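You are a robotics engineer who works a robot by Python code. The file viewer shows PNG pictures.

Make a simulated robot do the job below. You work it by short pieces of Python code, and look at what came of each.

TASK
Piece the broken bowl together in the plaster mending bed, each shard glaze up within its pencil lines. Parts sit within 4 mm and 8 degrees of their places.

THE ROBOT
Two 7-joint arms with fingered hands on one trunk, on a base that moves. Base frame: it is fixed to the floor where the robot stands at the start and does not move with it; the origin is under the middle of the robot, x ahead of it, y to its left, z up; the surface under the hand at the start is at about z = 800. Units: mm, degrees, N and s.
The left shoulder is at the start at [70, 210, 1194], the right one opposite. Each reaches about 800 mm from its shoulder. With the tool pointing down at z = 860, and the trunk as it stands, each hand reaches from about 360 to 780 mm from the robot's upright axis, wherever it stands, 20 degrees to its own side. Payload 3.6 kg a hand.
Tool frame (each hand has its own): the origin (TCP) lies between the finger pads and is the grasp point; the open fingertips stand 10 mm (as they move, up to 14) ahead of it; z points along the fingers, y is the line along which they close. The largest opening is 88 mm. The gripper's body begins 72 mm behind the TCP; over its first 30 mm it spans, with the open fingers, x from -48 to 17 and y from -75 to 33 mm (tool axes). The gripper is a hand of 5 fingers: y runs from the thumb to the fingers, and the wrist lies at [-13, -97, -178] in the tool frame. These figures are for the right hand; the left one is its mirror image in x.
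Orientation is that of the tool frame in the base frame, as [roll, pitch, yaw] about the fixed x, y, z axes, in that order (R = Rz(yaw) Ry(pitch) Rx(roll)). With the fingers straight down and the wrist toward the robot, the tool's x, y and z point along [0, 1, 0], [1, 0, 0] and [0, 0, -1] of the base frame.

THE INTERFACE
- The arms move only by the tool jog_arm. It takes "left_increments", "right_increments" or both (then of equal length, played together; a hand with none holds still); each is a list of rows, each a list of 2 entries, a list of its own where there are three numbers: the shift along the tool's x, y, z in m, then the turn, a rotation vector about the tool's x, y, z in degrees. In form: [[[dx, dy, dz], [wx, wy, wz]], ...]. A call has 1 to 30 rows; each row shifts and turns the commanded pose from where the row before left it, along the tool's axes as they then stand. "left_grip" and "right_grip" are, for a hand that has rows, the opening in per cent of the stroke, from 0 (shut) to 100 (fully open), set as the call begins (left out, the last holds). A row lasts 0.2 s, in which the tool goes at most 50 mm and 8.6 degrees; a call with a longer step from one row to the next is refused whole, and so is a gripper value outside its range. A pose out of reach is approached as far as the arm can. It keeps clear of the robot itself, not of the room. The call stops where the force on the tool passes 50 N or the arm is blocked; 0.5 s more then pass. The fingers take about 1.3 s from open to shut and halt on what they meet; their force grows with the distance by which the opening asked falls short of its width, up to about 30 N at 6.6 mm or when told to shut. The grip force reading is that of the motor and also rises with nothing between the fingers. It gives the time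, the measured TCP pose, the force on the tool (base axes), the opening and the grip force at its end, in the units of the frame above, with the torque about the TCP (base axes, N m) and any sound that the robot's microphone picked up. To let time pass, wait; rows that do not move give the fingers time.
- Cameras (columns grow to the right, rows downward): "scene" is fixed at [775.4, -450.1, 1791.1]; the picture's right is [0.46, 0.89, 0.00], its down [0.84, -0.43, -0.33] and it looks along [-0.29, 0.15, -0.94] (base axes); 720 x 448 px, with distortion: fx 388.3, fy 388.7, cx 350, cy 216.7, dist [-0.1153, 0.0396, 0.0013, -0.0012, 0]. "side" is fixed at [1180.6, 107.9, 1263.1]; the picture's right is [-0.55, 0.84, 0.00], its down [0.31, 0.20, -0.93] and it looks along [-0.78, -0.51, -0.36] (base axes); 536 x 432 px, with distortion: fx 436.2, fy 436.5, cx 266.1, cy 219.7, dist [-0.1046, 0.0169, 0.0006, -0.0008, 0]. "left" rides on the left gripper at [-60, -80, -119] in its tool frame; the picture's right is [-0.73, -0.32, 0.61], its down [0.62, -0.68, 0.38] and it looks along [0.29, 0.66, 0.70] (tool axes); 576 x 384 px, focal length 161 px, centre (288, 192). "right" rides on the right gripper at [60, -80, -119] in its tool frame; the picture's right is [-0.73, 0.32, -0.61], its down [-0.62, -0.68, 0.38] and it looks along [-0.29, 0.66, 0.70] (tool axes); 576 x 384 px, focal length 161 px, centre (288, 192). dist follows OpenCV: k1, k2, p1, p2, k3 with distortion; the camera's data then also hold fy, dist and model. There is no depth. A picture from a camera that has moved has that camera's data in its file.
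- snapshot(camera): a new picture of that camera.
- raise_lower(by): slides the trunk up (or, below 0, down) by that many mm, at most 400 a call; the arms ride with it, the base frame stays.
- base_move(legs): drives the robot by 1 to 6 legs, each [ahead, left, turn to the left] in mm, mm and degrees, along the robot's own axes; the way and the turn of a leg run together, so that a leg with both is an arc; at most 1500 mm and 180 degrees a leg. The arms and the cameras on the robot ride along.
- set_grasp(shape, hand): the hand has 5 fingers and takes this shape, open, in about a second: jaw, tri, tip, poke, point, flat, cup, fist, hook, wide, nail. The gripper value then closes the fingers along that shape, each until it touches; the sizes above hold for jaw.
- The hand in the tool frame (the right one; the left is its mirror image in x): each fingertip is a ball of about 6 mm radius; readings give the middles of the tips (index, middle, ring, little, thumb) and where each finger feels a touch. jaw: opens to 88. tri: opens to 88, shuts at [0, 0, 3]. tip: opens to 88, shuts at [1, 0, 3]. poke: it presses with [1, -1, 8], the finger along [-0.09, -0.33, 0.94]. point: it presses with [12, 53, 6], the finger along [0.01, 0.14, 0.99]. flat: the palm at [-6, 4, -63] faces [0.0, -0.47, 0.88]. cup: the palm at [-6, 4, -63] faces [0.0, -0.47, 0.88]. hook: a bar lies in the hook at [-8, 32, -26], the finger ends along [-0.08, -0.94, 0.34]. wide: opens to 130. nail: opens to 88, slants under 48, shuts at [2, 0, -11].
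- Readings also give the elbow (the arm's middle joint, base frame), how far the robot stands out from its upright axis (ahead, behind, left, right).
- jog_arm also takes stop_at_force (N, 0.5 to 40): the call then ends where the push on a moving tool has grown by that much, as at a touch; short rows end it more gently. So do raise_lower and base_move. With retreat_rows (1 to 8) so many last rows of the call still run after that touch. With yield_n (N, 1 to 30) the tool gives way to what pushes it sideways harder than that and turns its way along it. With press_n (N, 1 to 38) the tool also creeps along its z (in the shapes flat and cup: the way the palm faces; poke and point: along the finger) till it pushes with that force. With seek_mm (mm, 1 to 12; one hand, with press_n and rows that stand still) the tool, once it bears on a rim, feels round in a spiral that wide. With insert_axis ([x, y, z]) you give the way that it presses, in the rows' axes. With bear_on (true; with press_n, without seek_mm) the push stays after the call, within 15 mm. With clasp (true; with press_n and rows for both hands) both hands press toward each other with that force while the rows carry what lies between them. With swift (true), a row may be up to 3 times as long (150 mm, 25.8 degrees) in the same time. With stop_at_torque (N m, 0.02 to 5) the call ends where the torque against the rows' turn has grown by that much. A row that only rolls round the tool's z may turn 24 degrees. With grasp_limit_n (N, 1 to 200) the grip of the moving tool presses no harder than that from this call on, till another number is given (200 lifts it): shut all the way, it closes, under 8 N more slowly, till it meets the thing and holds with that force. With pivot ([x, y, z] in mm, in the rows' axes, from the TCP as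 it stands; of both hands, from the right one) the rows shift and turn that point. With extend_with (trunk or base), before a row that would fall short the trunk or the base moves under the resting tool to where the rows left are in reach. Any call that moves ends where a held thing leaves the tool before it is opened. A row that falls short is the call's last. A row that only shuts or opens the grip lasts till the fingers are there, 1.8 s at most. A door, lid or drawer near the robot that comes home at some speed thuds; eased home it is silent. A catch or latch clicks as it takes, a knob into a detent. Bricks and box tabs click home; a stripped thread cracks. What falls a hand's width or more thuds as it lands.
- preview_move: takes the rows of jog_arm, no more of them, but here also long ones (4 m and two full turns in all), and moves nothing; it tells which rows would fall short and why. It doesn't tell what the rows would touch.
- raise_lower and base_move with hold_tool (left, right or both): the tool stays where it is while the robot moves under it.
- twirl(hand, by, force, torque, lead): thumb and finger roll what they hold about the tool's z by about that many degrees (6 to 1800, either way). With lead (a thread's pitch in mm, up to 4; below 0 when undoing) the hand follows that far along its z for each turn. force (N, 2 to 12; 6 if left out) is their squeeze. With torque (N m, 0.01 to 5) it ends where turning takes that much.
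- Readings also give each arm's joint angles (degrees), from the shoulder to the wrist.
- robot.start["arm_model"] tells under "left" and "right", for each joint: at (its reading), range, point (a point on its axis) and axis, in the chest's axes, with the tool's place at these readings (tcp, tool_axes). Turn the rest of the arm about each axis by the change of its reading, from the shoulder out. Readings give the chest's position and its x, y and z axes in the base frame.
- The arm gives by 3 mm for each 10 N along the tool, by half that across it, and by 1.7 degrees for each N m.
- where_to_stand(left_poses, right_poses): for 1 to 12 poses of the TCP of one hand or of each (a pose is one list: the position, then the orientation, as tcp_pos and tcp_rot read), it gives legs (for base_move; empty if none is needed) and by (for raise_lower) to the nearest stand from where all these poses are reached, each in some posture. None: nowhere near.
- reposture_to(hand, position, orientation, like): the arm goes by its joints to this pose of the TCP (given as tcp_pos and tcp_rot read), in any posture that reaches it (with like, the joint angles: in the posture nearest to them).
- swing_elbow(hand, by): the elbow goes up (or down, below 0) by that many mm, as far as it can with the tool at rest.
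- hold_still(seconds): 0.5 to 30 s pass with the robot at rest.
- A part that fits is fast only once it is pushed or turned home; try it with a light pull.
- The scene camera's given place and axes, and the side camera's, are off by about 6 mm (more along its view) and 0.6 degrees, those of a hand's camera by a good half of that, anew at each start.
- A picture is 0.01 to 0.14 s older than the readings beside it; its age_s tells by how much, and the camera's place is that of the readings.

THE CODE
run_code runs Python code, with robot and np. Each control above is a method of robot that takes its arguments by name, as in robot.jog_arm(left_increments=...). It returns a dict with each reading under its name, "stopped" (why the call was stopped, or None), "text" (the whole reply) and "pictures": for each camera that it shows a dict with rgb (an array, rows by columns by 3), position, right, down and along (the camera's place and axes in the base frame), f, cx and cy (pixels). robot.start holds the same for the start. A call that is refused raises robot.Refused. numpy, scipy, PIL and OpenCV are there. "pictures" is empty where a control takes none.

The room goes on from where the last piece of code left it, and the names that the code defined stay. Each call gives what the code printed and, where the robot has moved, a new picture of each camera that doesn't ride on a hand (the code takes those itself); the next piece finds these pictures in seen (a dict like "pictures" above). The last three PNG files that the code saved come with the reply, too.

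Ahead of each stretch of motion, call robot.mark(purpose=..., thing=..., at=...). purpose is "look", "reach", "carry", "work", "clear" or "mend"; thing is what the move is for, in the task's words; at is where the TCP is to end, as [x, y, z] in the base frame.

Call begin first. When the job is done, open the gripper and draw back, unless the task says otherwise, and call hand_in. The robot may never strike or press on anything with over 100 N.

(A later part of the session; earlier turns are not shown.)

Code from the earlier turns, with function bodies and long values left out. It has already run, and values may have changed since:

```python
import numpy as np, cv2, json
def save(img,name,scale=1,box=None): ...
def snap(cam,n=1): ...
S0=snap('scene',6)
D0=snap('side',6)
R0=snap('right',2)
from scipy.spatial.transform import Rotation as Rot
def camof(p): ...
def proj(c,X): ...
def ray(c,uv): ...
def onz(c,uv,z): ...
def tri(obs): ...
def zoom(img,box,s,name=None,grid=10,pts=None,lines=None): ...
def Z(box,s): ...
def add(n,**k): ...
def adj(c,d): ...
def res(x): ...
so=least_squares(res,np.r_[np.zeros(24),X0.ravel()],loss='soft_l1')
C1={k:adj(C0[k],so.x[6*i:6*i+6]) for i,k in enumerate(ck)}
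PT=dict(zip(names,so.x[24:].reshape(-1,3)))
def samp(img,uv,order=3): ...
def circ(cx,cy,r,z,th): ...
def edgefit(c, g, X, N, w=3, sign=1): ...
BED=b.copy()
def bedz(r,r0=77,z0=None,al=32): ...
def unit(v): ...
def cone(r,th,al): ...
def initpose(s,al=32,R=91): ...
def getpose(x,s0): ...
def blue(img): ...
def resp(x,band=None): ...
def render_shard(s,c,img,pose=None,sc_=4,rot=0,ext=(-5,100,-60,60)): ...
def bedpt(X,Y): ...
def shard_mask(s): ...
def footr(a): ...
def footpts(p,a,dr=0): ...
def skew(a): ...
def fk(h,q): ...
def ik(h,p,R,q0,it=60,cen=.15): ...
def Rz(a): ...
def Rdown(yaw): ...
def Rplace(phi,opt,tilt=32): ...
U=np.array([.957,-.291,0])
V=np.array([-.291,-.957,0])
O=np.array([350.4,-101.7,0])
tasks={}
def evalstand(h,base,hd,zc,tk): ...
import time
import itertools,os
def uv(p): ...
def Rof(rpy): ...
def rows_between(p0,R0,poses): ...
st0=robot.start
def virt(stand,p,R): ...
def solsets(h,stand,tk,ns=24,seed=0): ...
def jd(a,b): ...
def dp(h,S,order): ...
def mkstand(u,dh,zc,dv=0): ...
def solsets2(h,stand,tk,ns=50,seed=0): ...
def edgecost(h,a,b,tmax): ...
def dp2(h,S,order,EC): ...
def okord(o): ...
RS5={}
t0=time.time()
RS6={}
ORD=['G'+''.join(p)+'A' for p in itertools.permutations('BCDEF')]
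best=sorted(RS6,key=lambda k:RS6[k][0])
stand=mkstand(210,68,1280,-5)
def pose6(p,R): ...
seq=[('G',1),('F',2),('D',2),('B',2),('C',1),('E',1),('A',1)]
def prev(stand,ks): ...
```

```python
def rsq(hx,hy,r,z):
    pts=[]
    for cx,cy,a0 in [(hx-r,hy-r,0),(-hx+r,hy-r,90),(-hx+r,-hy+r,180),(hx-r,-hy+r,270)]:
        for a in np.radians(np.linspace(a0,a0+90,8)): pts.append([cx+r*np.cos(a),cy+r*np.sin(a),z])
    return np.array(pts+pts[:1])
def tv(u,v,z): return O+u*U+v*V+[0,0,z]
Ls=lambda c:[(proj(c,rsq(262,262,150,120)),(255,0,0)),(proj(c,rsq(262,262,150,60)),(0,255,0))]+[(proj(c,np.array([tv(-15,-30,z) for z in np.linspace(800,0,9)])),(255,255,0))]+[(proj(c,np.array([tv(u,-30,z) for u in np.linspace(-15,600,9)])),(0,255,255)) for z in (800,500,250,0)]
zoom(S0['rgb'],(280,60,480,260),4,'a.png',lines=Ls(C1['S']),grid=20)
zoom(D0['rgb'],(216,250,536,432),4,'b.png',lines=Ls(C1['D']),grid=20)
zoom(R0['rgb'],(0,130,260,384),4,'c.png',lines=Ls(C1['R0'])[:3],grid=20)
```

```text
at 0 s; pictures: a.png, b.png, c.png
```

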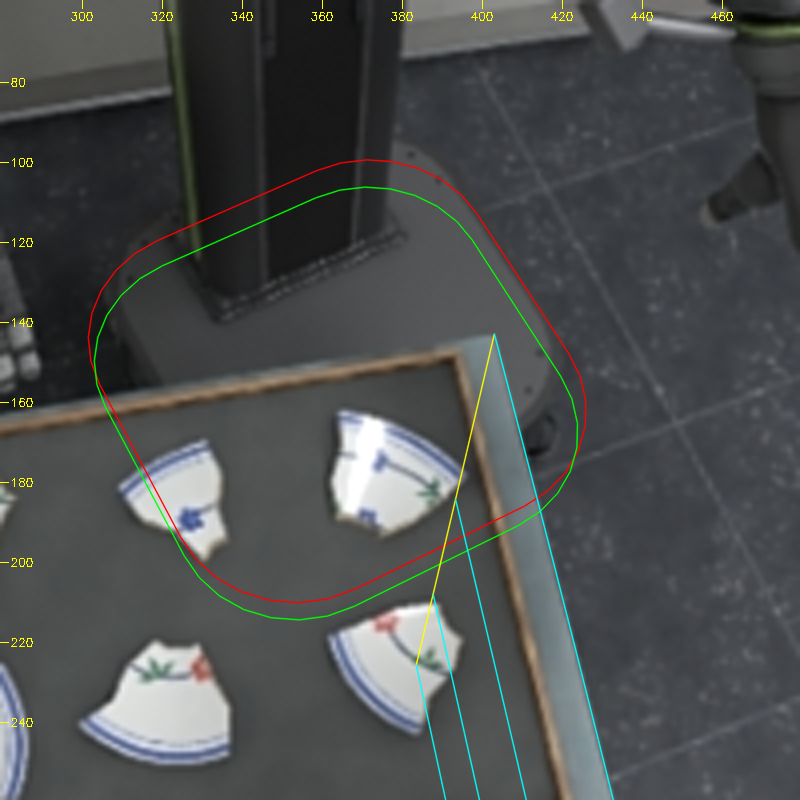

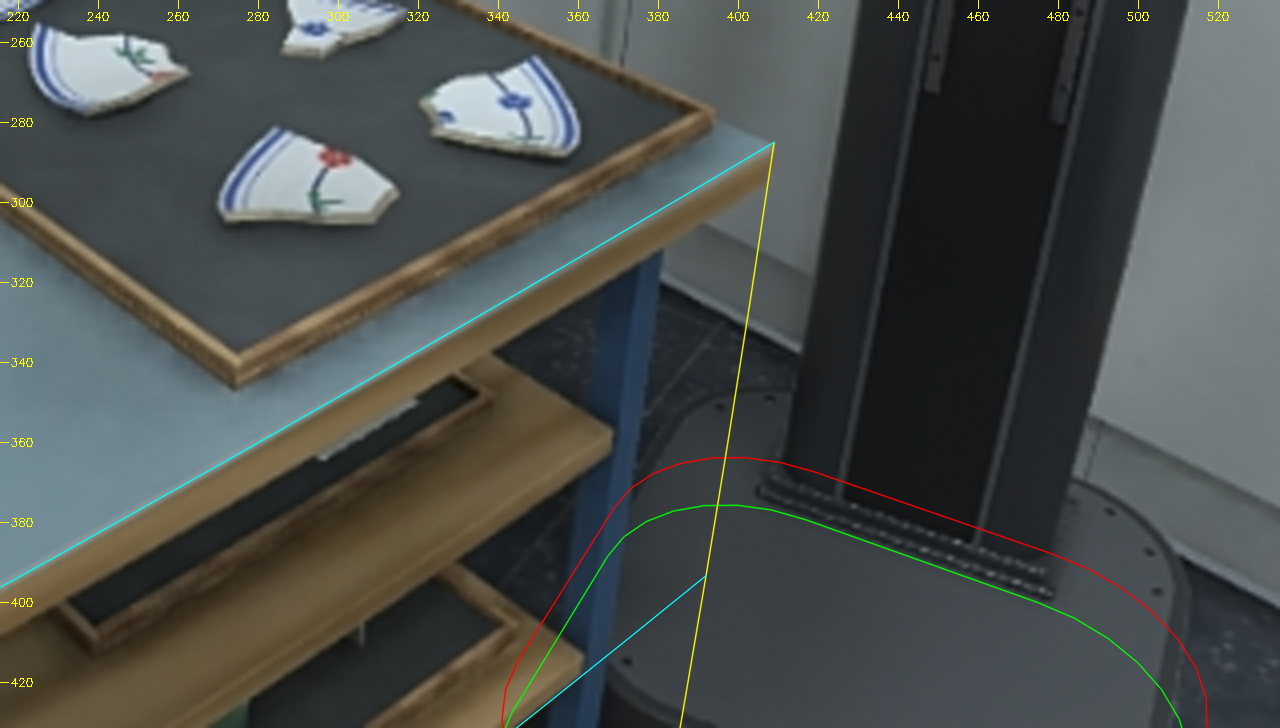

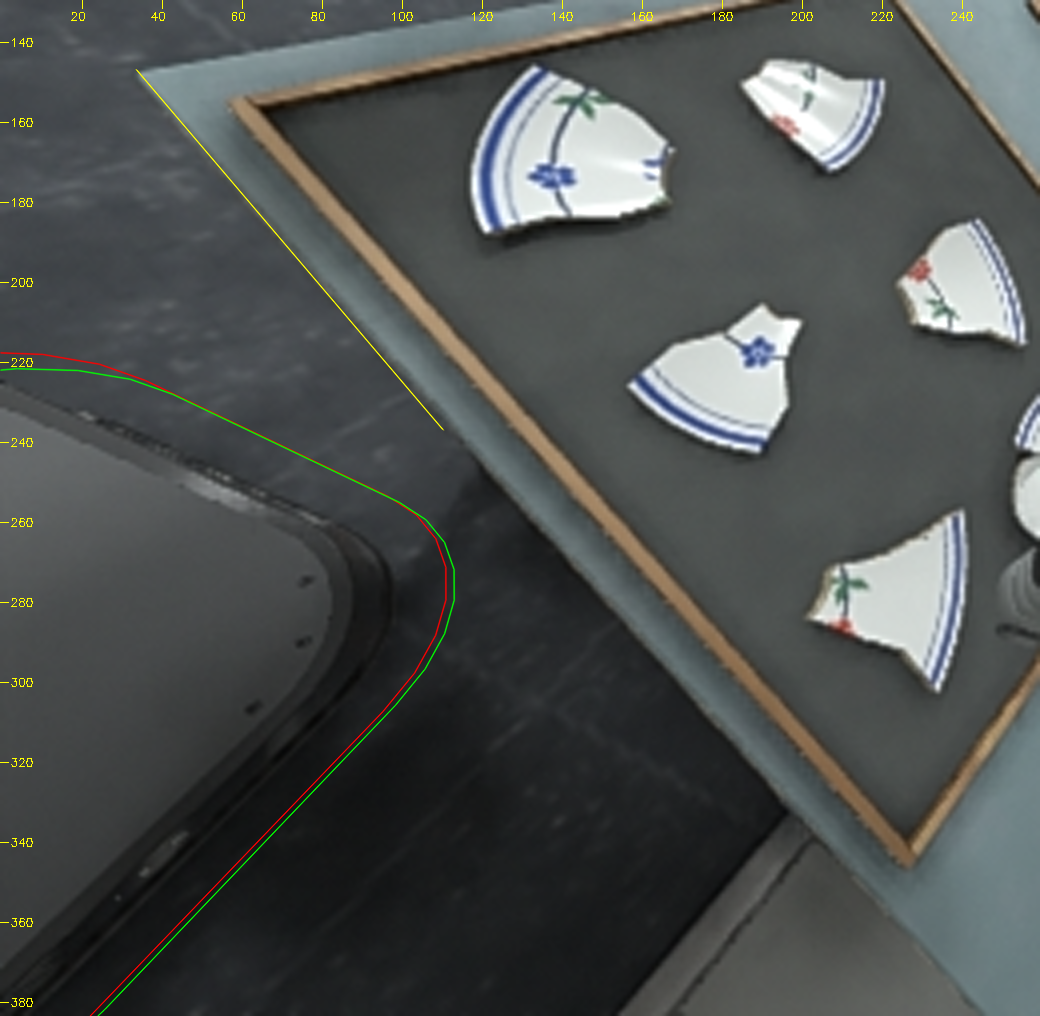

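```python
robot.mark(purpose="reach",thing="foot shard of the bowl",at=[397,-523,818])
r=robot.base_move(legs=[[61,344,-39]])
print(r['text'])
R1p=snap('right',2); L1p=snap('left',2); ST1=r
save(R1p['rgb'],'a.png',2); save(L1p['rgb'],'b.png',2)
```

```text
time: 2.7
left_tcp_pos: [537.8, -99.2, 1150.4]
left_tcp_rot: [-180.0, -0.1, 50.8]
left_contact_force: [0.2, -1.4, -0.8]
left_wrist_torque: [0.01, -0.01, 0.02]
left_gripper_width: 87.9
left_finger_force: 0.1
left_shape: jaw
left_fingertips: [[-4.7, 49.3, 2.2], [9.7, 50.0, 3.3], [22.6, 49.7, 0.4], [36.3, 47.9, -15.6], [0.1, -49.6, 2.1]]
left_joint angles: [115.9, 6.6, -97.2, 85.8, 79.5, -80.9, 80.7]
left_elbow: [578.8, 246.9, 1322.4]
right_tcp_pos: [168.5, -224.0, 1098.6]
right_tcp_rot: [-179.8, -0.1, 50.8]
right_contact_force: [-0.5, -0.2, 0.2]
right_wrist_torque: [0.01, -0.01, -0.01]
right_gripper_width: 87.7
right_finger_force: 0.0
right_shape: jaw
right_fingertips: [[5.5, 48.5, 2.0], [-8.3, 49.9, 2.9], [-23.0, 50.0, 0.2], [-36.6, 47.7, -15.8], [-0.1, -50.3, 1.3]]
right_joint angles: [-62.5, 66.1, 89.7, 136.4, 86.2, -81.0, 22.7]
right_elbow: [-159.7, -80.7, 1149.4]
trunk travel left (down, up): [-730.0, 210.0]
robot x, y, heading: [170.7, 301.9, -39.1]
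stands out: [603.0, 267.0, 277.0, 565.0]
chest position: [170.8, 298.2, 1194.2]
chest axes: [[0.7755, -0.6314, -0.002], [0.6314, 0.7755, 0.0009], [0.001, -0.002, 1.0]]
at 3 s; pictures: scene, side, a.png, b.png
```

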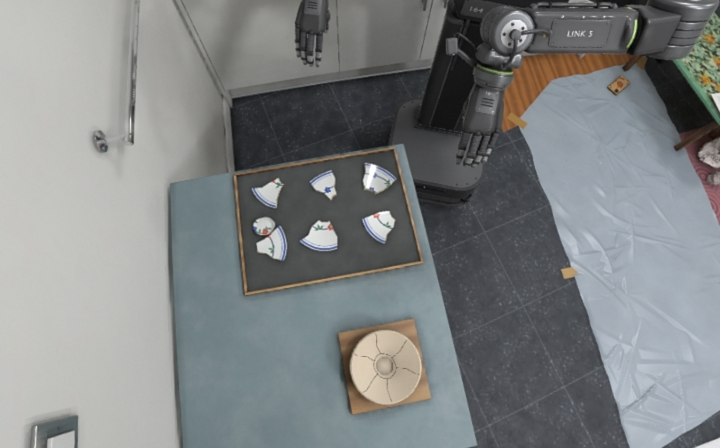

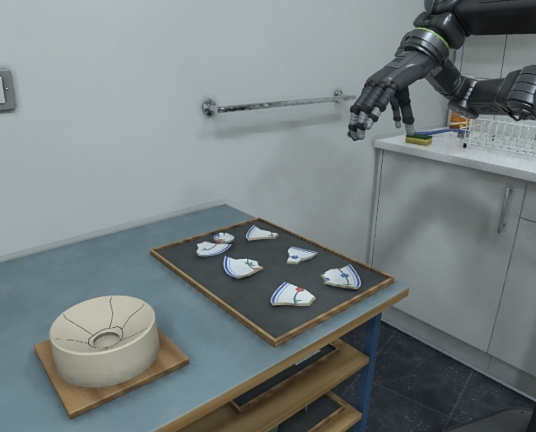

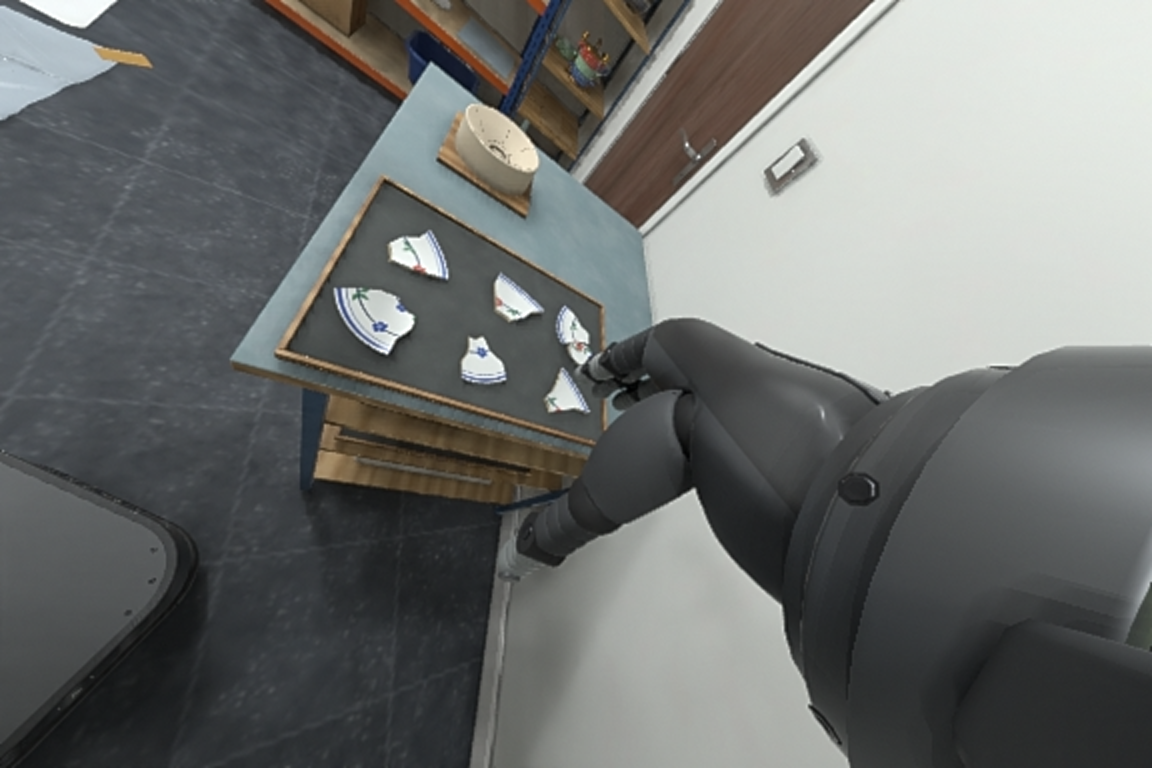

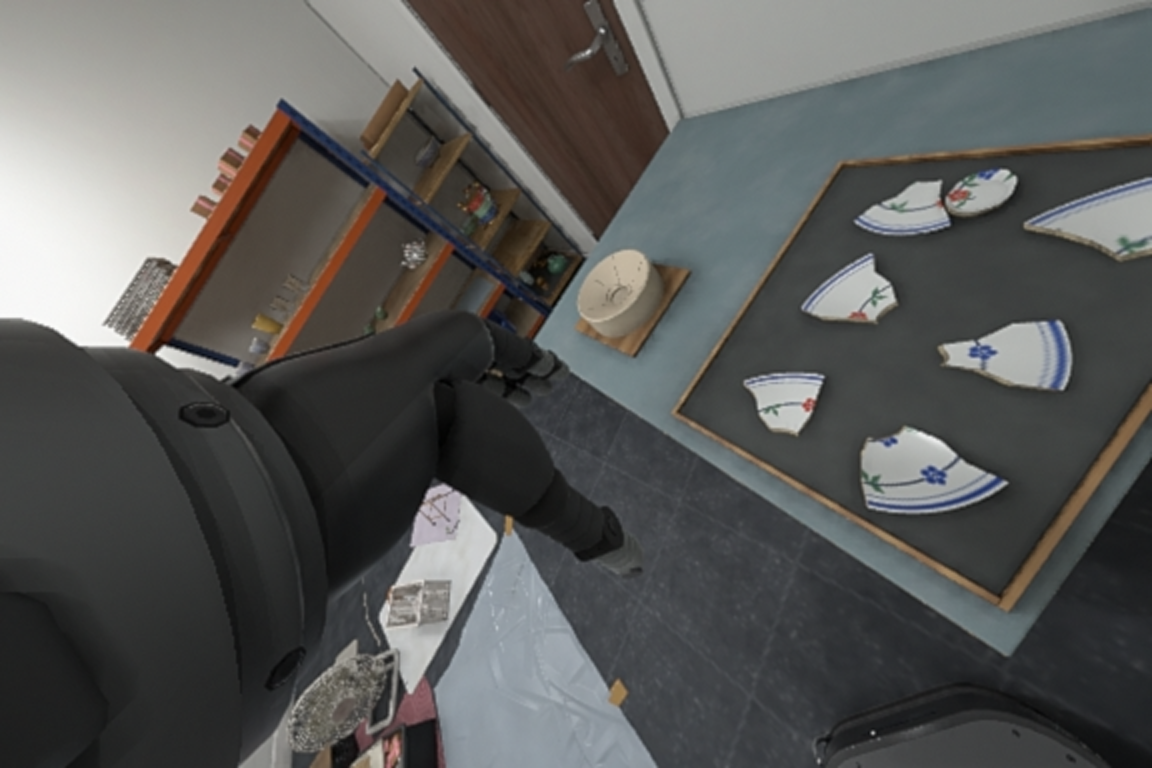

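```python
x,y,hd=r['robot x, y, heading']
d=Rz(hd).T@(tv(210,-368,0)-[x,y,0]); print(d)
r=robot.base_move(legs=[[float(d[0]),float(d[1]),0]])
print(r['text'])
R2p=snap('right',2); L2p=snap('left',2); ST2=r
save(R2p['rgb'],'a.png',2); save(L2p['rgb'],'b.png',2)
```

```text
[449.5  220.29   0.  ]
time: 6.2
left_tcp_pos: [1020.6, -213.2, 1149.0]
left_tcp_rot: [-179.9, -0.1, 50.7]
left_contact_force: [-0.3, 0.8, -0.3]
left_wrist_torque: [0.03, 0.01, -0.01]
left_gripper_width: 87.9
left_finger_force: 0.0
left_shape: jaw
left_fingertips: [[-4.7, 49.3, 2.2], [9.7, 50.0, 3.3], [22.6, 49.7, 0.4], [36.3, 47.9, -15.6], [0.1, -49.6, 2.1]]
left_joint angles: [115.8, 6.6, -97.2, 85.7, 79.5, -80.9, 80.6]
left_elbow: [1057.6, 135.3, 1323.9]
right_tcp_pos: [651.1, -338.2, 1097.1]
right_tcp_rot: [-179.8, -0.1, 50.8]
right_contact_force: [-0.7, 0.1, 0.6]
right_wrist_torque: [0.01, -0.01, -0.01]
right_gripper_width: 87.7
right_finger_force: 0.1
right_shape: jaw
right_fingertips: [[5.5, 48.5, 2.0], [-8.3, 49.9, 2.9], [-23.0, 50.0, 0.2], [-36.6, 47.7, -15.8], [-0.1, -50.3, 1.3]]
right_joint angles: [-62.5, 66.1, 89.7, 136.3, 86.2, -81.0, 22.7]
right_elbow: [321.0, -191.5, 1151.8]
trunk travel left (down, up): [-730.0, 210.0]
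robot x, y, heading: [647.0, 188.2, -39.2]
stands out: [603.0, 267.0, 276.0, 565.0]
chest position: [653.0, 183.8, 1193.5]
chest axes: [[0.7736, -0.6337, -0.0026], [0.6337, 0.7736, 0.0015], [0.001, -0.0028, 1.0]]
at 6 s; pictures: scene, side, a.png, b.png
```

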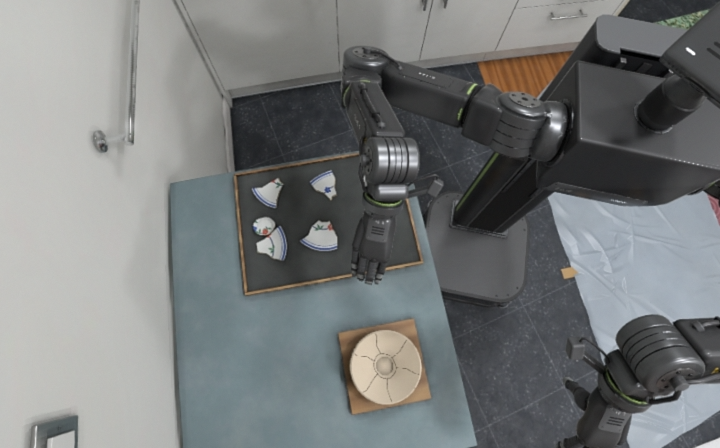

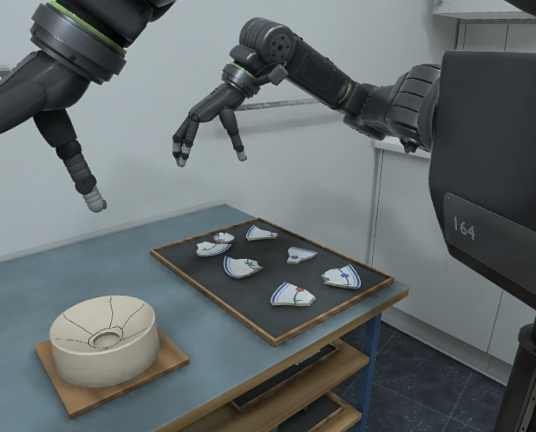

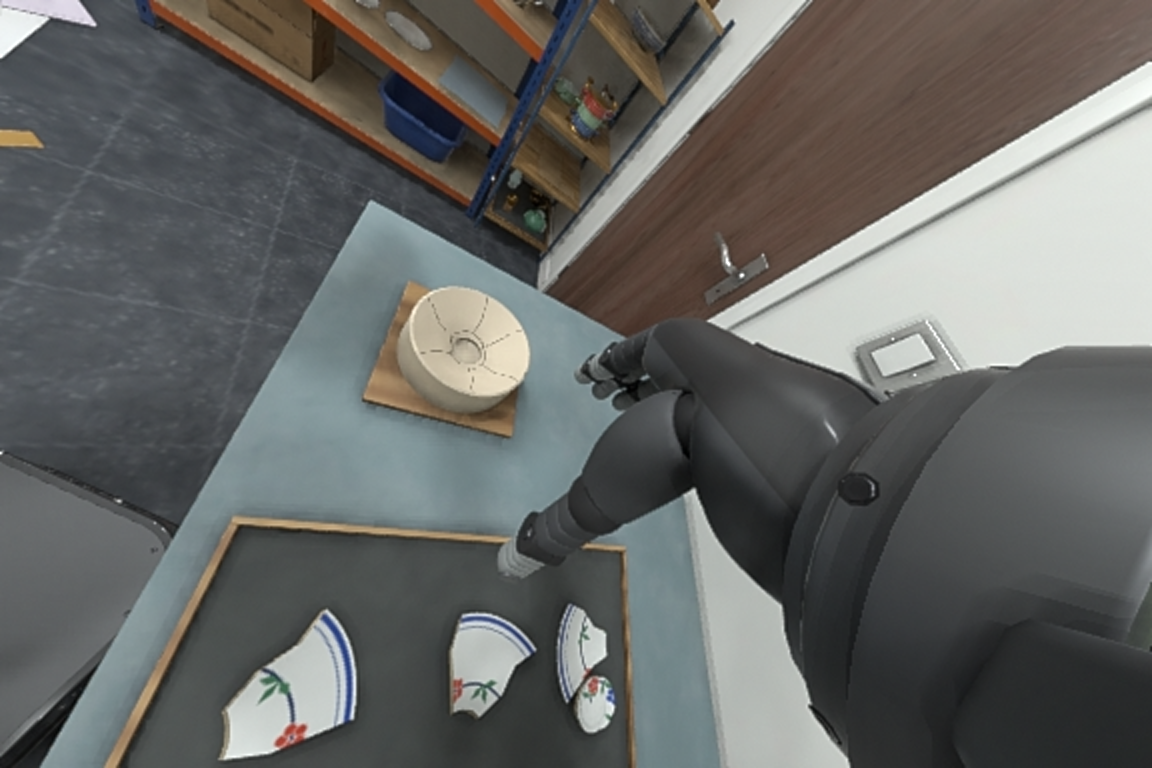

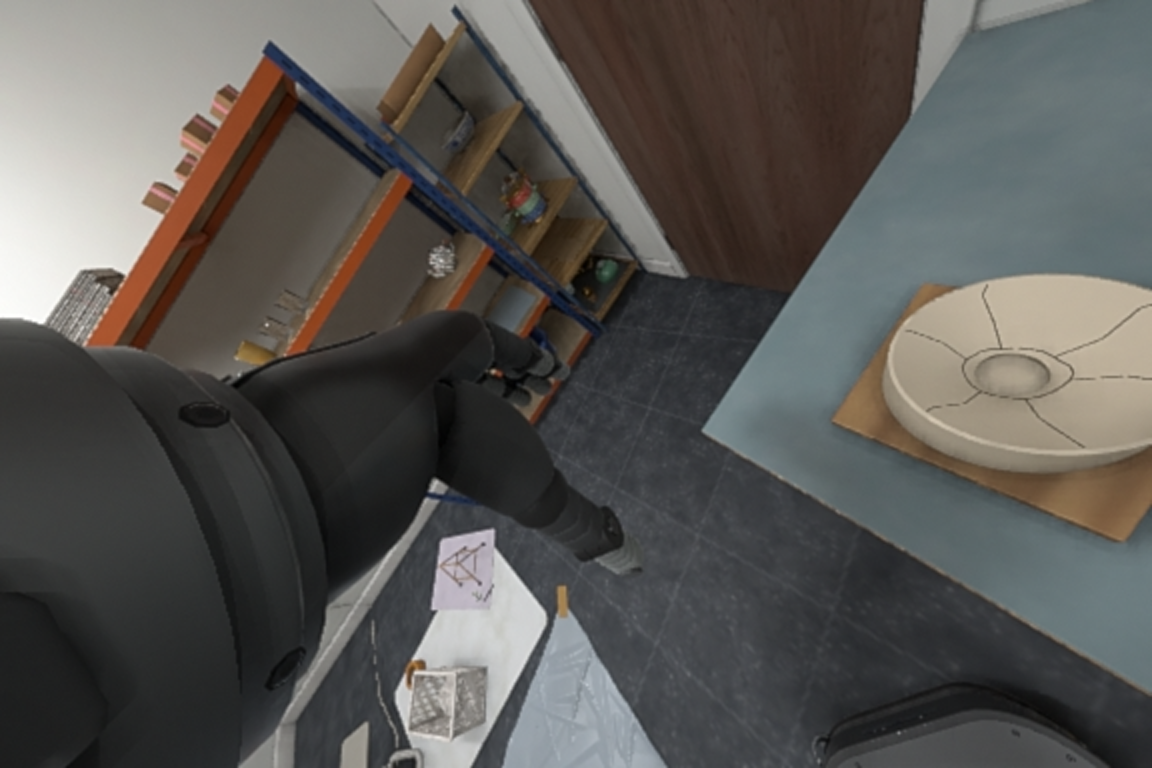

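```python
cur=r
def prevchain(ks,dz,start=None,short=False):
    poses=[]; lab=[]
    for k in ks:
        p1,R1,p2,R2=tasks[k]; up=np.array([0,0,100.])
        L=[(p1+up*.7,R1),(p1,R1),(p1+up*1.1,R1),(p2+up*.6,R2),(p2,R2),(p2+up*.6,R2)]
        poses+=[(a-[0,0,dz],b) for a,b in L]; lab+=[k[0]+x for x in ['h','p','l','H','P','L']]
    try:
        r=robot.preview_move(right_increments=rows_between(np.array(cur['right_tcp_pos']),Rof(cur['right_tcp_rot']),poses))
        t=r['text'].split('\n')[0]
        if 'every' in t: return 'ok'
        import re
        rows=re.search(r'row ([\d, ]+)',t).group(1); return [lab[int(i)-1] for i in rows.replace(',',' ').split()],t[t.find('('):t.find('degrees')].replace(' (1 is at the shoulder)','')
    except robot.Refused as e: return 'refused '+str(e)[:100]
for dz in [0,45,85]:
    print('dz',dz)
    for ks in [[('G',1),('F',2),('D',2)],[('G',1),('B',2),('F',2)],[('G',1),('D',2),('C',1)],[('G',1),('D',2),('C',2)],[('G',1),('E',1),('A',1)],[('G',1),('C',1),('A',1)],[('G',1),('B',1)],[('G',1),('E',2)],[('D',2),('B',2),('C',1)]]:
        print('  ',ks,prevchain(ks,dz))
```

```text
dz 0
   [('G', 1), ('F', 2), ('D', 2)] (['GP', 'GL', 'Fh', 'Fp', 'Fl', 'FH'], '(row 5: joint 1, 5 at its end; short by 48.0 mm and 0.0 ')
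   [('G', 1), ('B', 2), ('F', 2)] (['GP', 'GL'], '(row 5: joint 1, 5 at its end; short by 48.0 mm and 0.0 ')
   [('G', 1), ('D', 2), ('C', 1)] (['GP', 'GL', 'DH', 'DP', 'DL', 'Ch', 'Cp', 'Cl', 'CH', 'CP', 'CL'], '(row 5: joint 1, 5 at its end; short by 48.0 mm and 0.0 ')
   [('G', 1), ('D', 2), ('C', 2)] (['GP', 'GL', 'DH', 'DP', 'DL', 'Ch', 'Cp', 'CH', 'CP', 'CL'], '(row 5: joint 1, 5 at its end; short by 48.0 mm and 0.0 ')
   [('G', 1), ('E', 1), ('A', 1)] (['GP', 'GL', 'EH', 'EP', 'EL', 'Ah', 'AP'], '(row 5: joint 1, 5 at its end; short by 48.0 mm and 0.0 ')
   [('G', 1), ('C', 1), ('A', 1)] (['GP', 'GL', 'Ch', 'Cp', 'Cl', 'CH', 'CP', 'CL', 'Ah'], '(row 5: joint 1, 5 at its end; short by 48.0 mm and 0.0 ')
   [('G', 1), ('B', 1)] (['GP', 'GL', 'Bh', 'Bp', 'Bl', 'BH', 'BP', 'BL'], '(row 5: joint 1, 5 at its end; short by 48.0 mm and 0.0 ')
   [('G', 1), ('E', 2)] (['GP', 'GL', 'Eh', 'Ep', 'El', 'EH', 'EP'], '(row 5: joint 1, 5 at its end; short by 48.0 mm and 0.0 ')
   [('D', 2), ('B', 2), ('C', 1)] (['Bh', 'Bl', 'BH', 'Ch', 'Cp', 'Cl', 'CH', 'CP', 'CL'], '(row 7: joint 1, 6 at its end; short by 32.0 mm and 7.0 ')
dz 45
   [('G', 1), ('F', 2), ('D', 2)] ok
   [('G', 1), ('B', 2), ('F', 2)] ok
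   [('G', 1), ('D', 2), ('C', 1)] (['Ch', 'Cp', 'Cl', 'CH', 'CP', 'CL'], '(row 13: joint 3, 6 at its end; short by 283.0 mm and 82.0 ')
   [('G', 1), ('D', 2), ('C', 2)] (['Ch', 'CH', 'CP', 'CL'], '(row 13: joint 4 at its end; short by 213.0 mm and 23.0 ')
   [('G', 1), ('E', 1), ('A', 1)] ok
   [('G', 1), ('C', 1), ('A', 1)] ok
   [('G', 1), ('B', 1)] (['Bh', 'Bp', 'Bl', 'BH', 'BP', 'BL'], '(row 7: joint 3, 6 at its end; short by 257.0 mm and 83.0 ')
   [('G', 1), ('E', 2)] (['Eh', 'Ep', 'El', 'EH'], '(row 7: joint 3, 6 at its end; short by 137.0 mm and 44.0 ')
   [('D', 2), ('B', 2), ('C', 1)] (['DP', 'BP', 'CH', 'CP', 'CL'], '(row 5: joint 1, 2 at its end; short by 12.0 mm and 0.0 ')
dz 85
   [('G', 1), ('F', 2), ('D', 2)] ok
   [('G', 1), ('B', 2), ('F', 2)] ok
   [('G', 1), ('D', 2), ('C', 1)] (['Ch', 'Cp', 'Cl', 'CH', 'CP', 'CL'], '(row 13: joint 6, 7 at its end; short by 242.0 mm and 71.0 ')
   [('G', 1), ('D', 2), ('C', 2)] (['CH'], '(row 16: joint 4 at its end; short by 396.0 mm and 80.0 ')
   [('G', 1), ('E', 1), ('A', 1)] ok
   [('G', 1), ('C', 1), ('A', 1)] ok
   [('G', 1), ('B', 1)] (['Bh', 'Bp', 'Bl', 'BH', 'BP', 'BL'], '(row 7: joint 3, 6 at its end; short by 179.0 mm and 58.0 ')
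   [('G', 1), ('E', 2)] (['Eh', 'Ep', 'El', 'EH'], '(row 7: joint 3, 6, 7 at its end; short by 41.0 mm and 13.0 ')
   [('D', 2), ('B', 2), ('C', 1)] ok
at 6 s; pictures: scene, side
```

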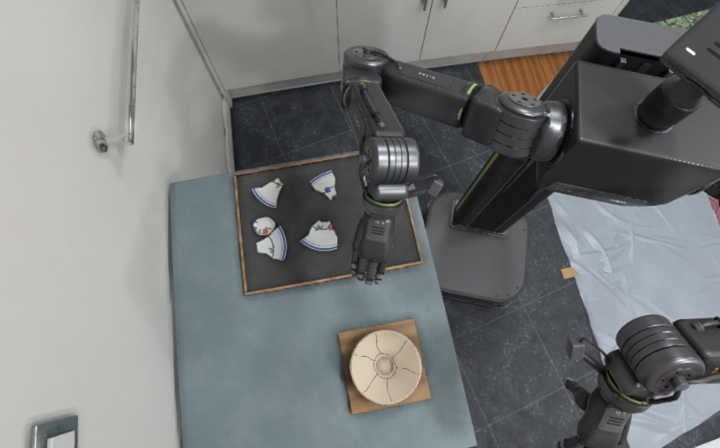

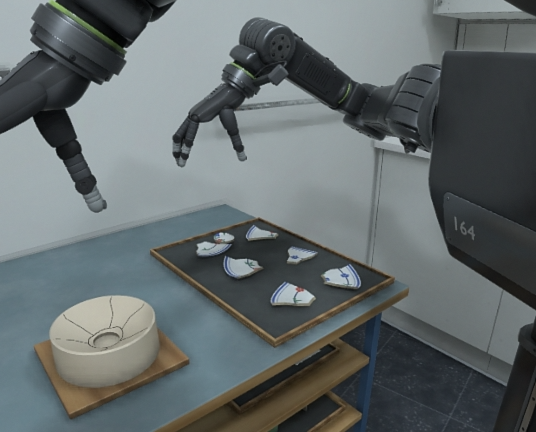

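```python
r=robot.raise_lower(by=85)
r=robot.set_grasp(shape='tri',hand='right'); cur=r
print(r['text'])
R3p=snap('right',3); L3p=snap('left',3); ST3=r; S3=snap('scene',3); D3=snap('side',3)
save(R3p['rgb'],'a.png',2); save(L3p['rgb'],'b.png',2)
zoom(D3['rgb'],(150,0,300,140),7,'c.png')
```

```text
time: 8.7
left_tcp_pos: [1020.5, -213.5, 1235.2]
left_tcp_rot: [-179.9, -0.1, 50.7]
left_contact_force: [-0.2, 0.0, 0.1]
left_wrist_torque: [-0.04, -0.02, 0.01]
left_gripper_width: 87.9
left_finger_force: 0.1
left_shape: jaw
left_fingertips: [[-4.7, 49.3, 2.2], [9.7, 50.0, 3.3], [22.6, 49.7, 0.4], [36.3, 47.9, -15.6], [0.1, -49.6, 2.1]]
left_joint angles: [116.0, 6.6, -97.3, 85.6, 79.6, -80.8, 80.6]
left_elbow: [1059.6, 134.8, 1411.8]
right_tcp_pos: [649.3, -338.1, 1183.5]
right_tcp_rot: [-179.9, -0.1, 50.8]
right_contact_force: [-0.1, -0.2, -0.1]
right_wrist_torque: [-0.01, 0.01, -0.01]
right_gripper_width: 86.3
right_finger_force: 0.1
right_shape: tri
right_fingertips: [[6.2, 49.1, 1.7], [-7.9, 49.8, 3.4], [-20.9, -5.8, -43.6], [-29.9, -8.1, -47.6], [-0.1, -50.3, 1.3]]
right_joint angles: [-62.9, 66.2, 90.2, 136.3, 86.3, -80.9, 22.8]
right_elbow: [322.0, -189.6, 1232.0]
trunk travel left (down, up): [-815.0, 125.0]
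robot x, y, heading: [647.0, 188.2, -39.2]
stands out: [603.0, 267.0, 275.0, 566.0]
chest position: [652.4, 183.9, 1278.1]
chest axes: [[0.7735, -0.6338, -0.0019], [0.6338, 0.7735, 0.0018], [0.0004, -0.0026, 1.0]]
at 9 s; pictures: scene, side, a.png, b.png, c.png
```

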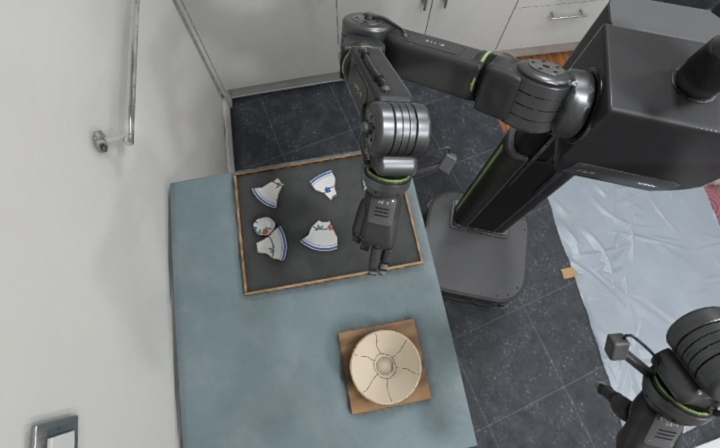

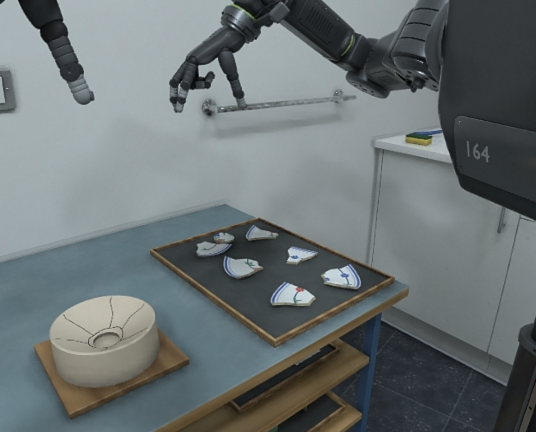

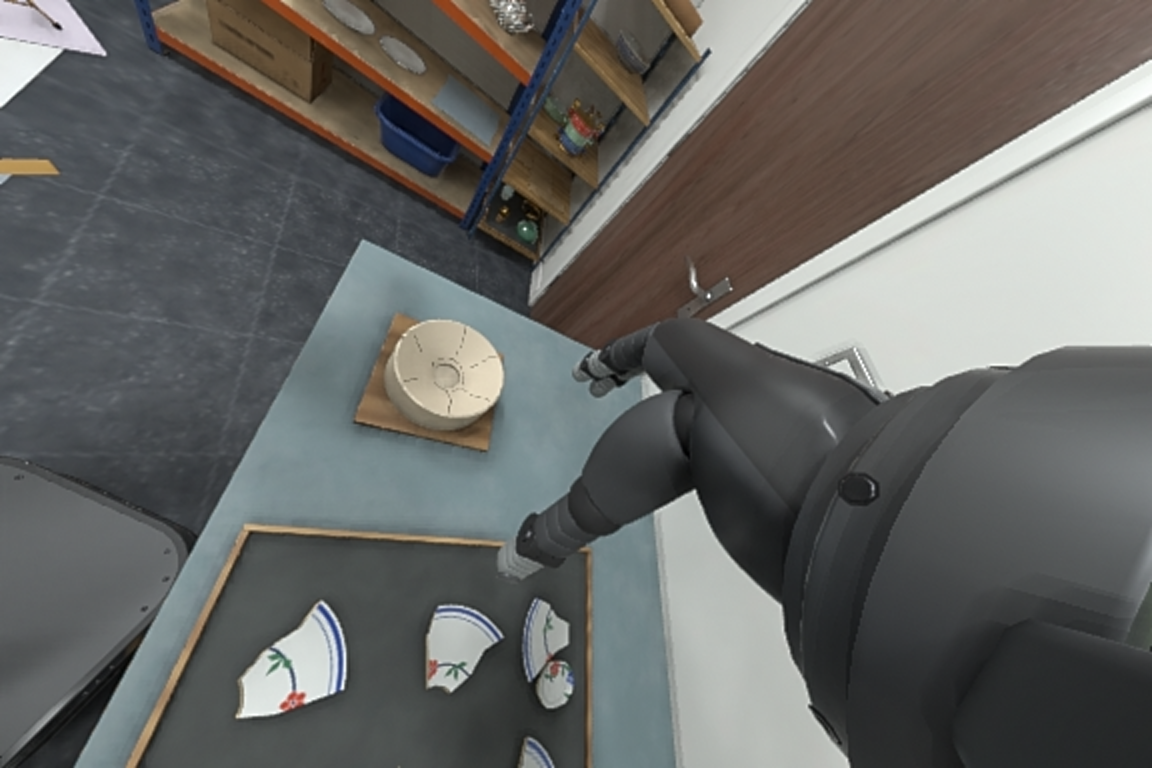

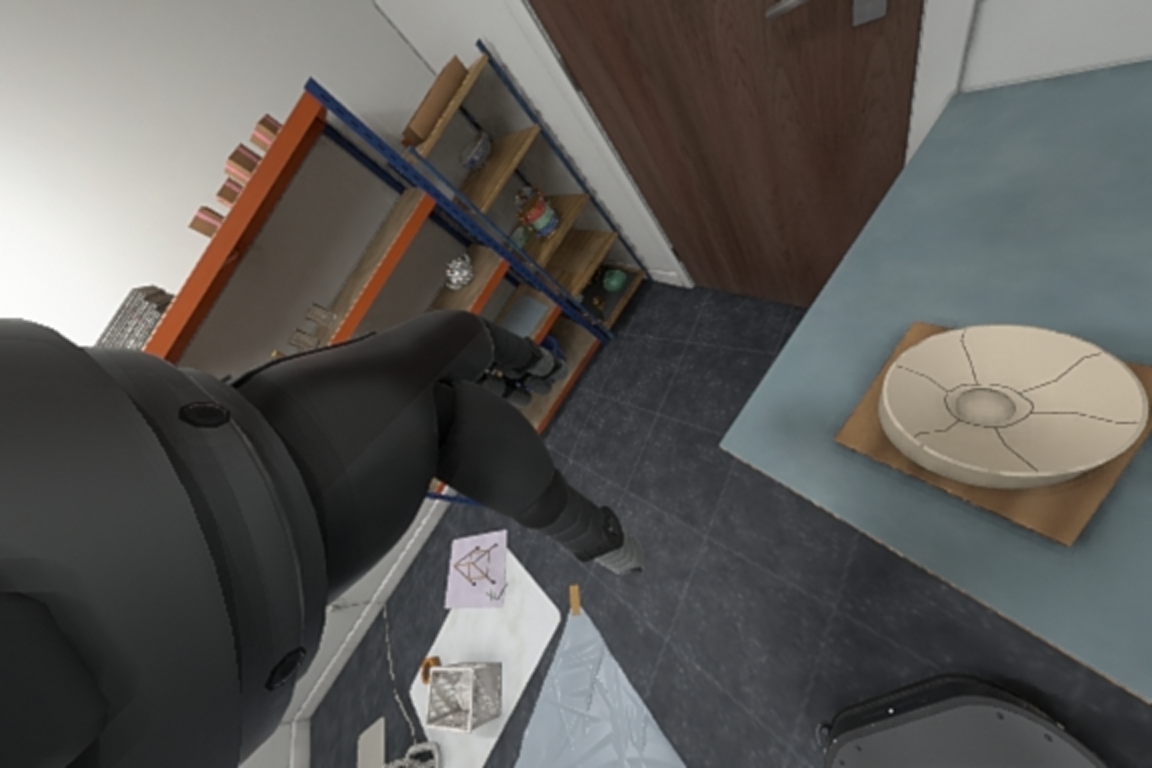

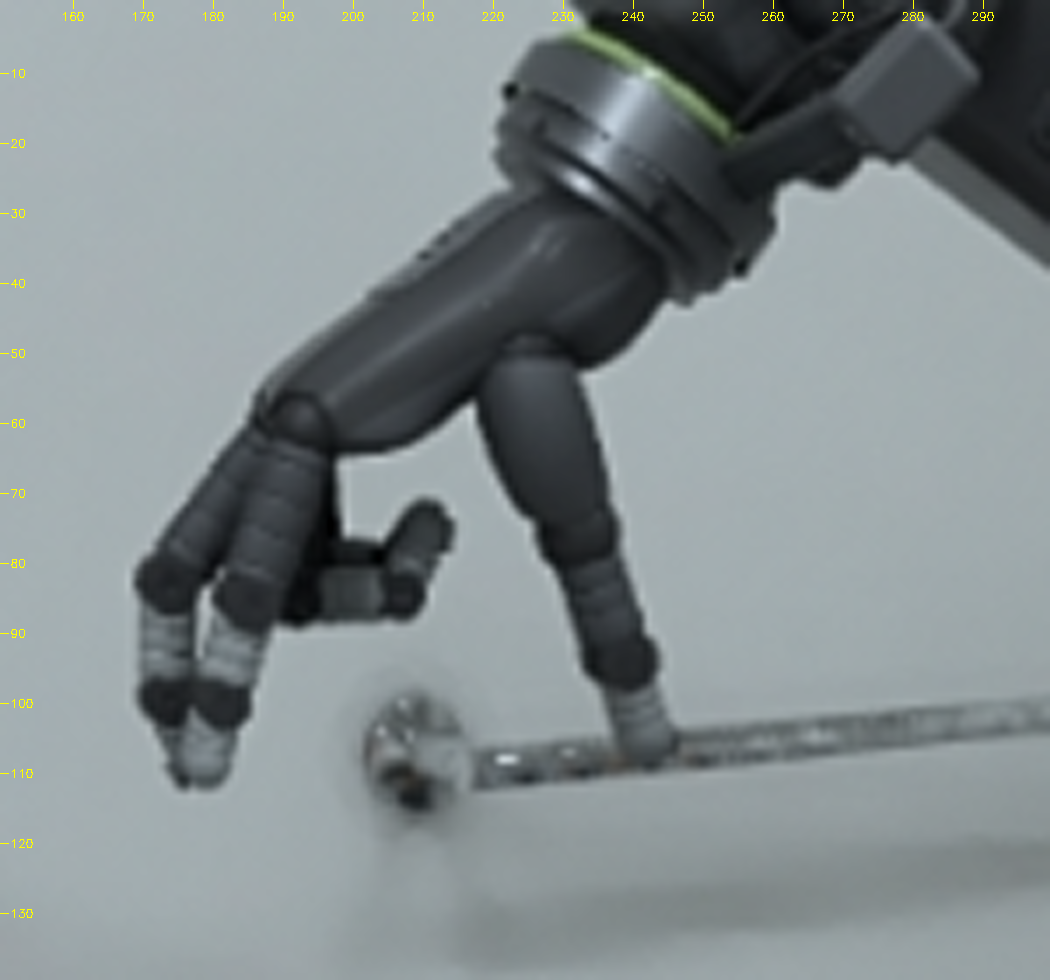

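```python
HE={'right':so.x[12:18].copy(),'left':so.x[18:24].copy()}
def hcam(p,h='right'): return adj(camof(p),HE[h])
def overlay(p,c,box,s,name,extra=None):
    L=[(proj(c,circ(*BED,np.radians(np.arange(0,361,3.)))),(255,0,0)),(proj(c,circ(BED[0],BED[1],20,837,np.radians(np.arange(0,361,3.)))),(255,0,0))]
    P_=np.array([PT[n] for n in PT]); ok=((P_-c['pos'])@c['R'][2])>20
    return zoom(p['rgb'],box,s,name,pts=proj(c,P_[ok]),lines=L+(extra or []),grid=20)
overlay(R2p,hcam(R2p),(100,130,330,384),4,'a.png')
overlay(L3p,hcam(L3p,'left'),(410,150,576,280),7,'b.png')
overlay(L1p,hcam(L1p,'left'),(360,70,576,270),5,'c.png')
```

```text
at 9 s; pictures: a.png, b.png, c.png
```

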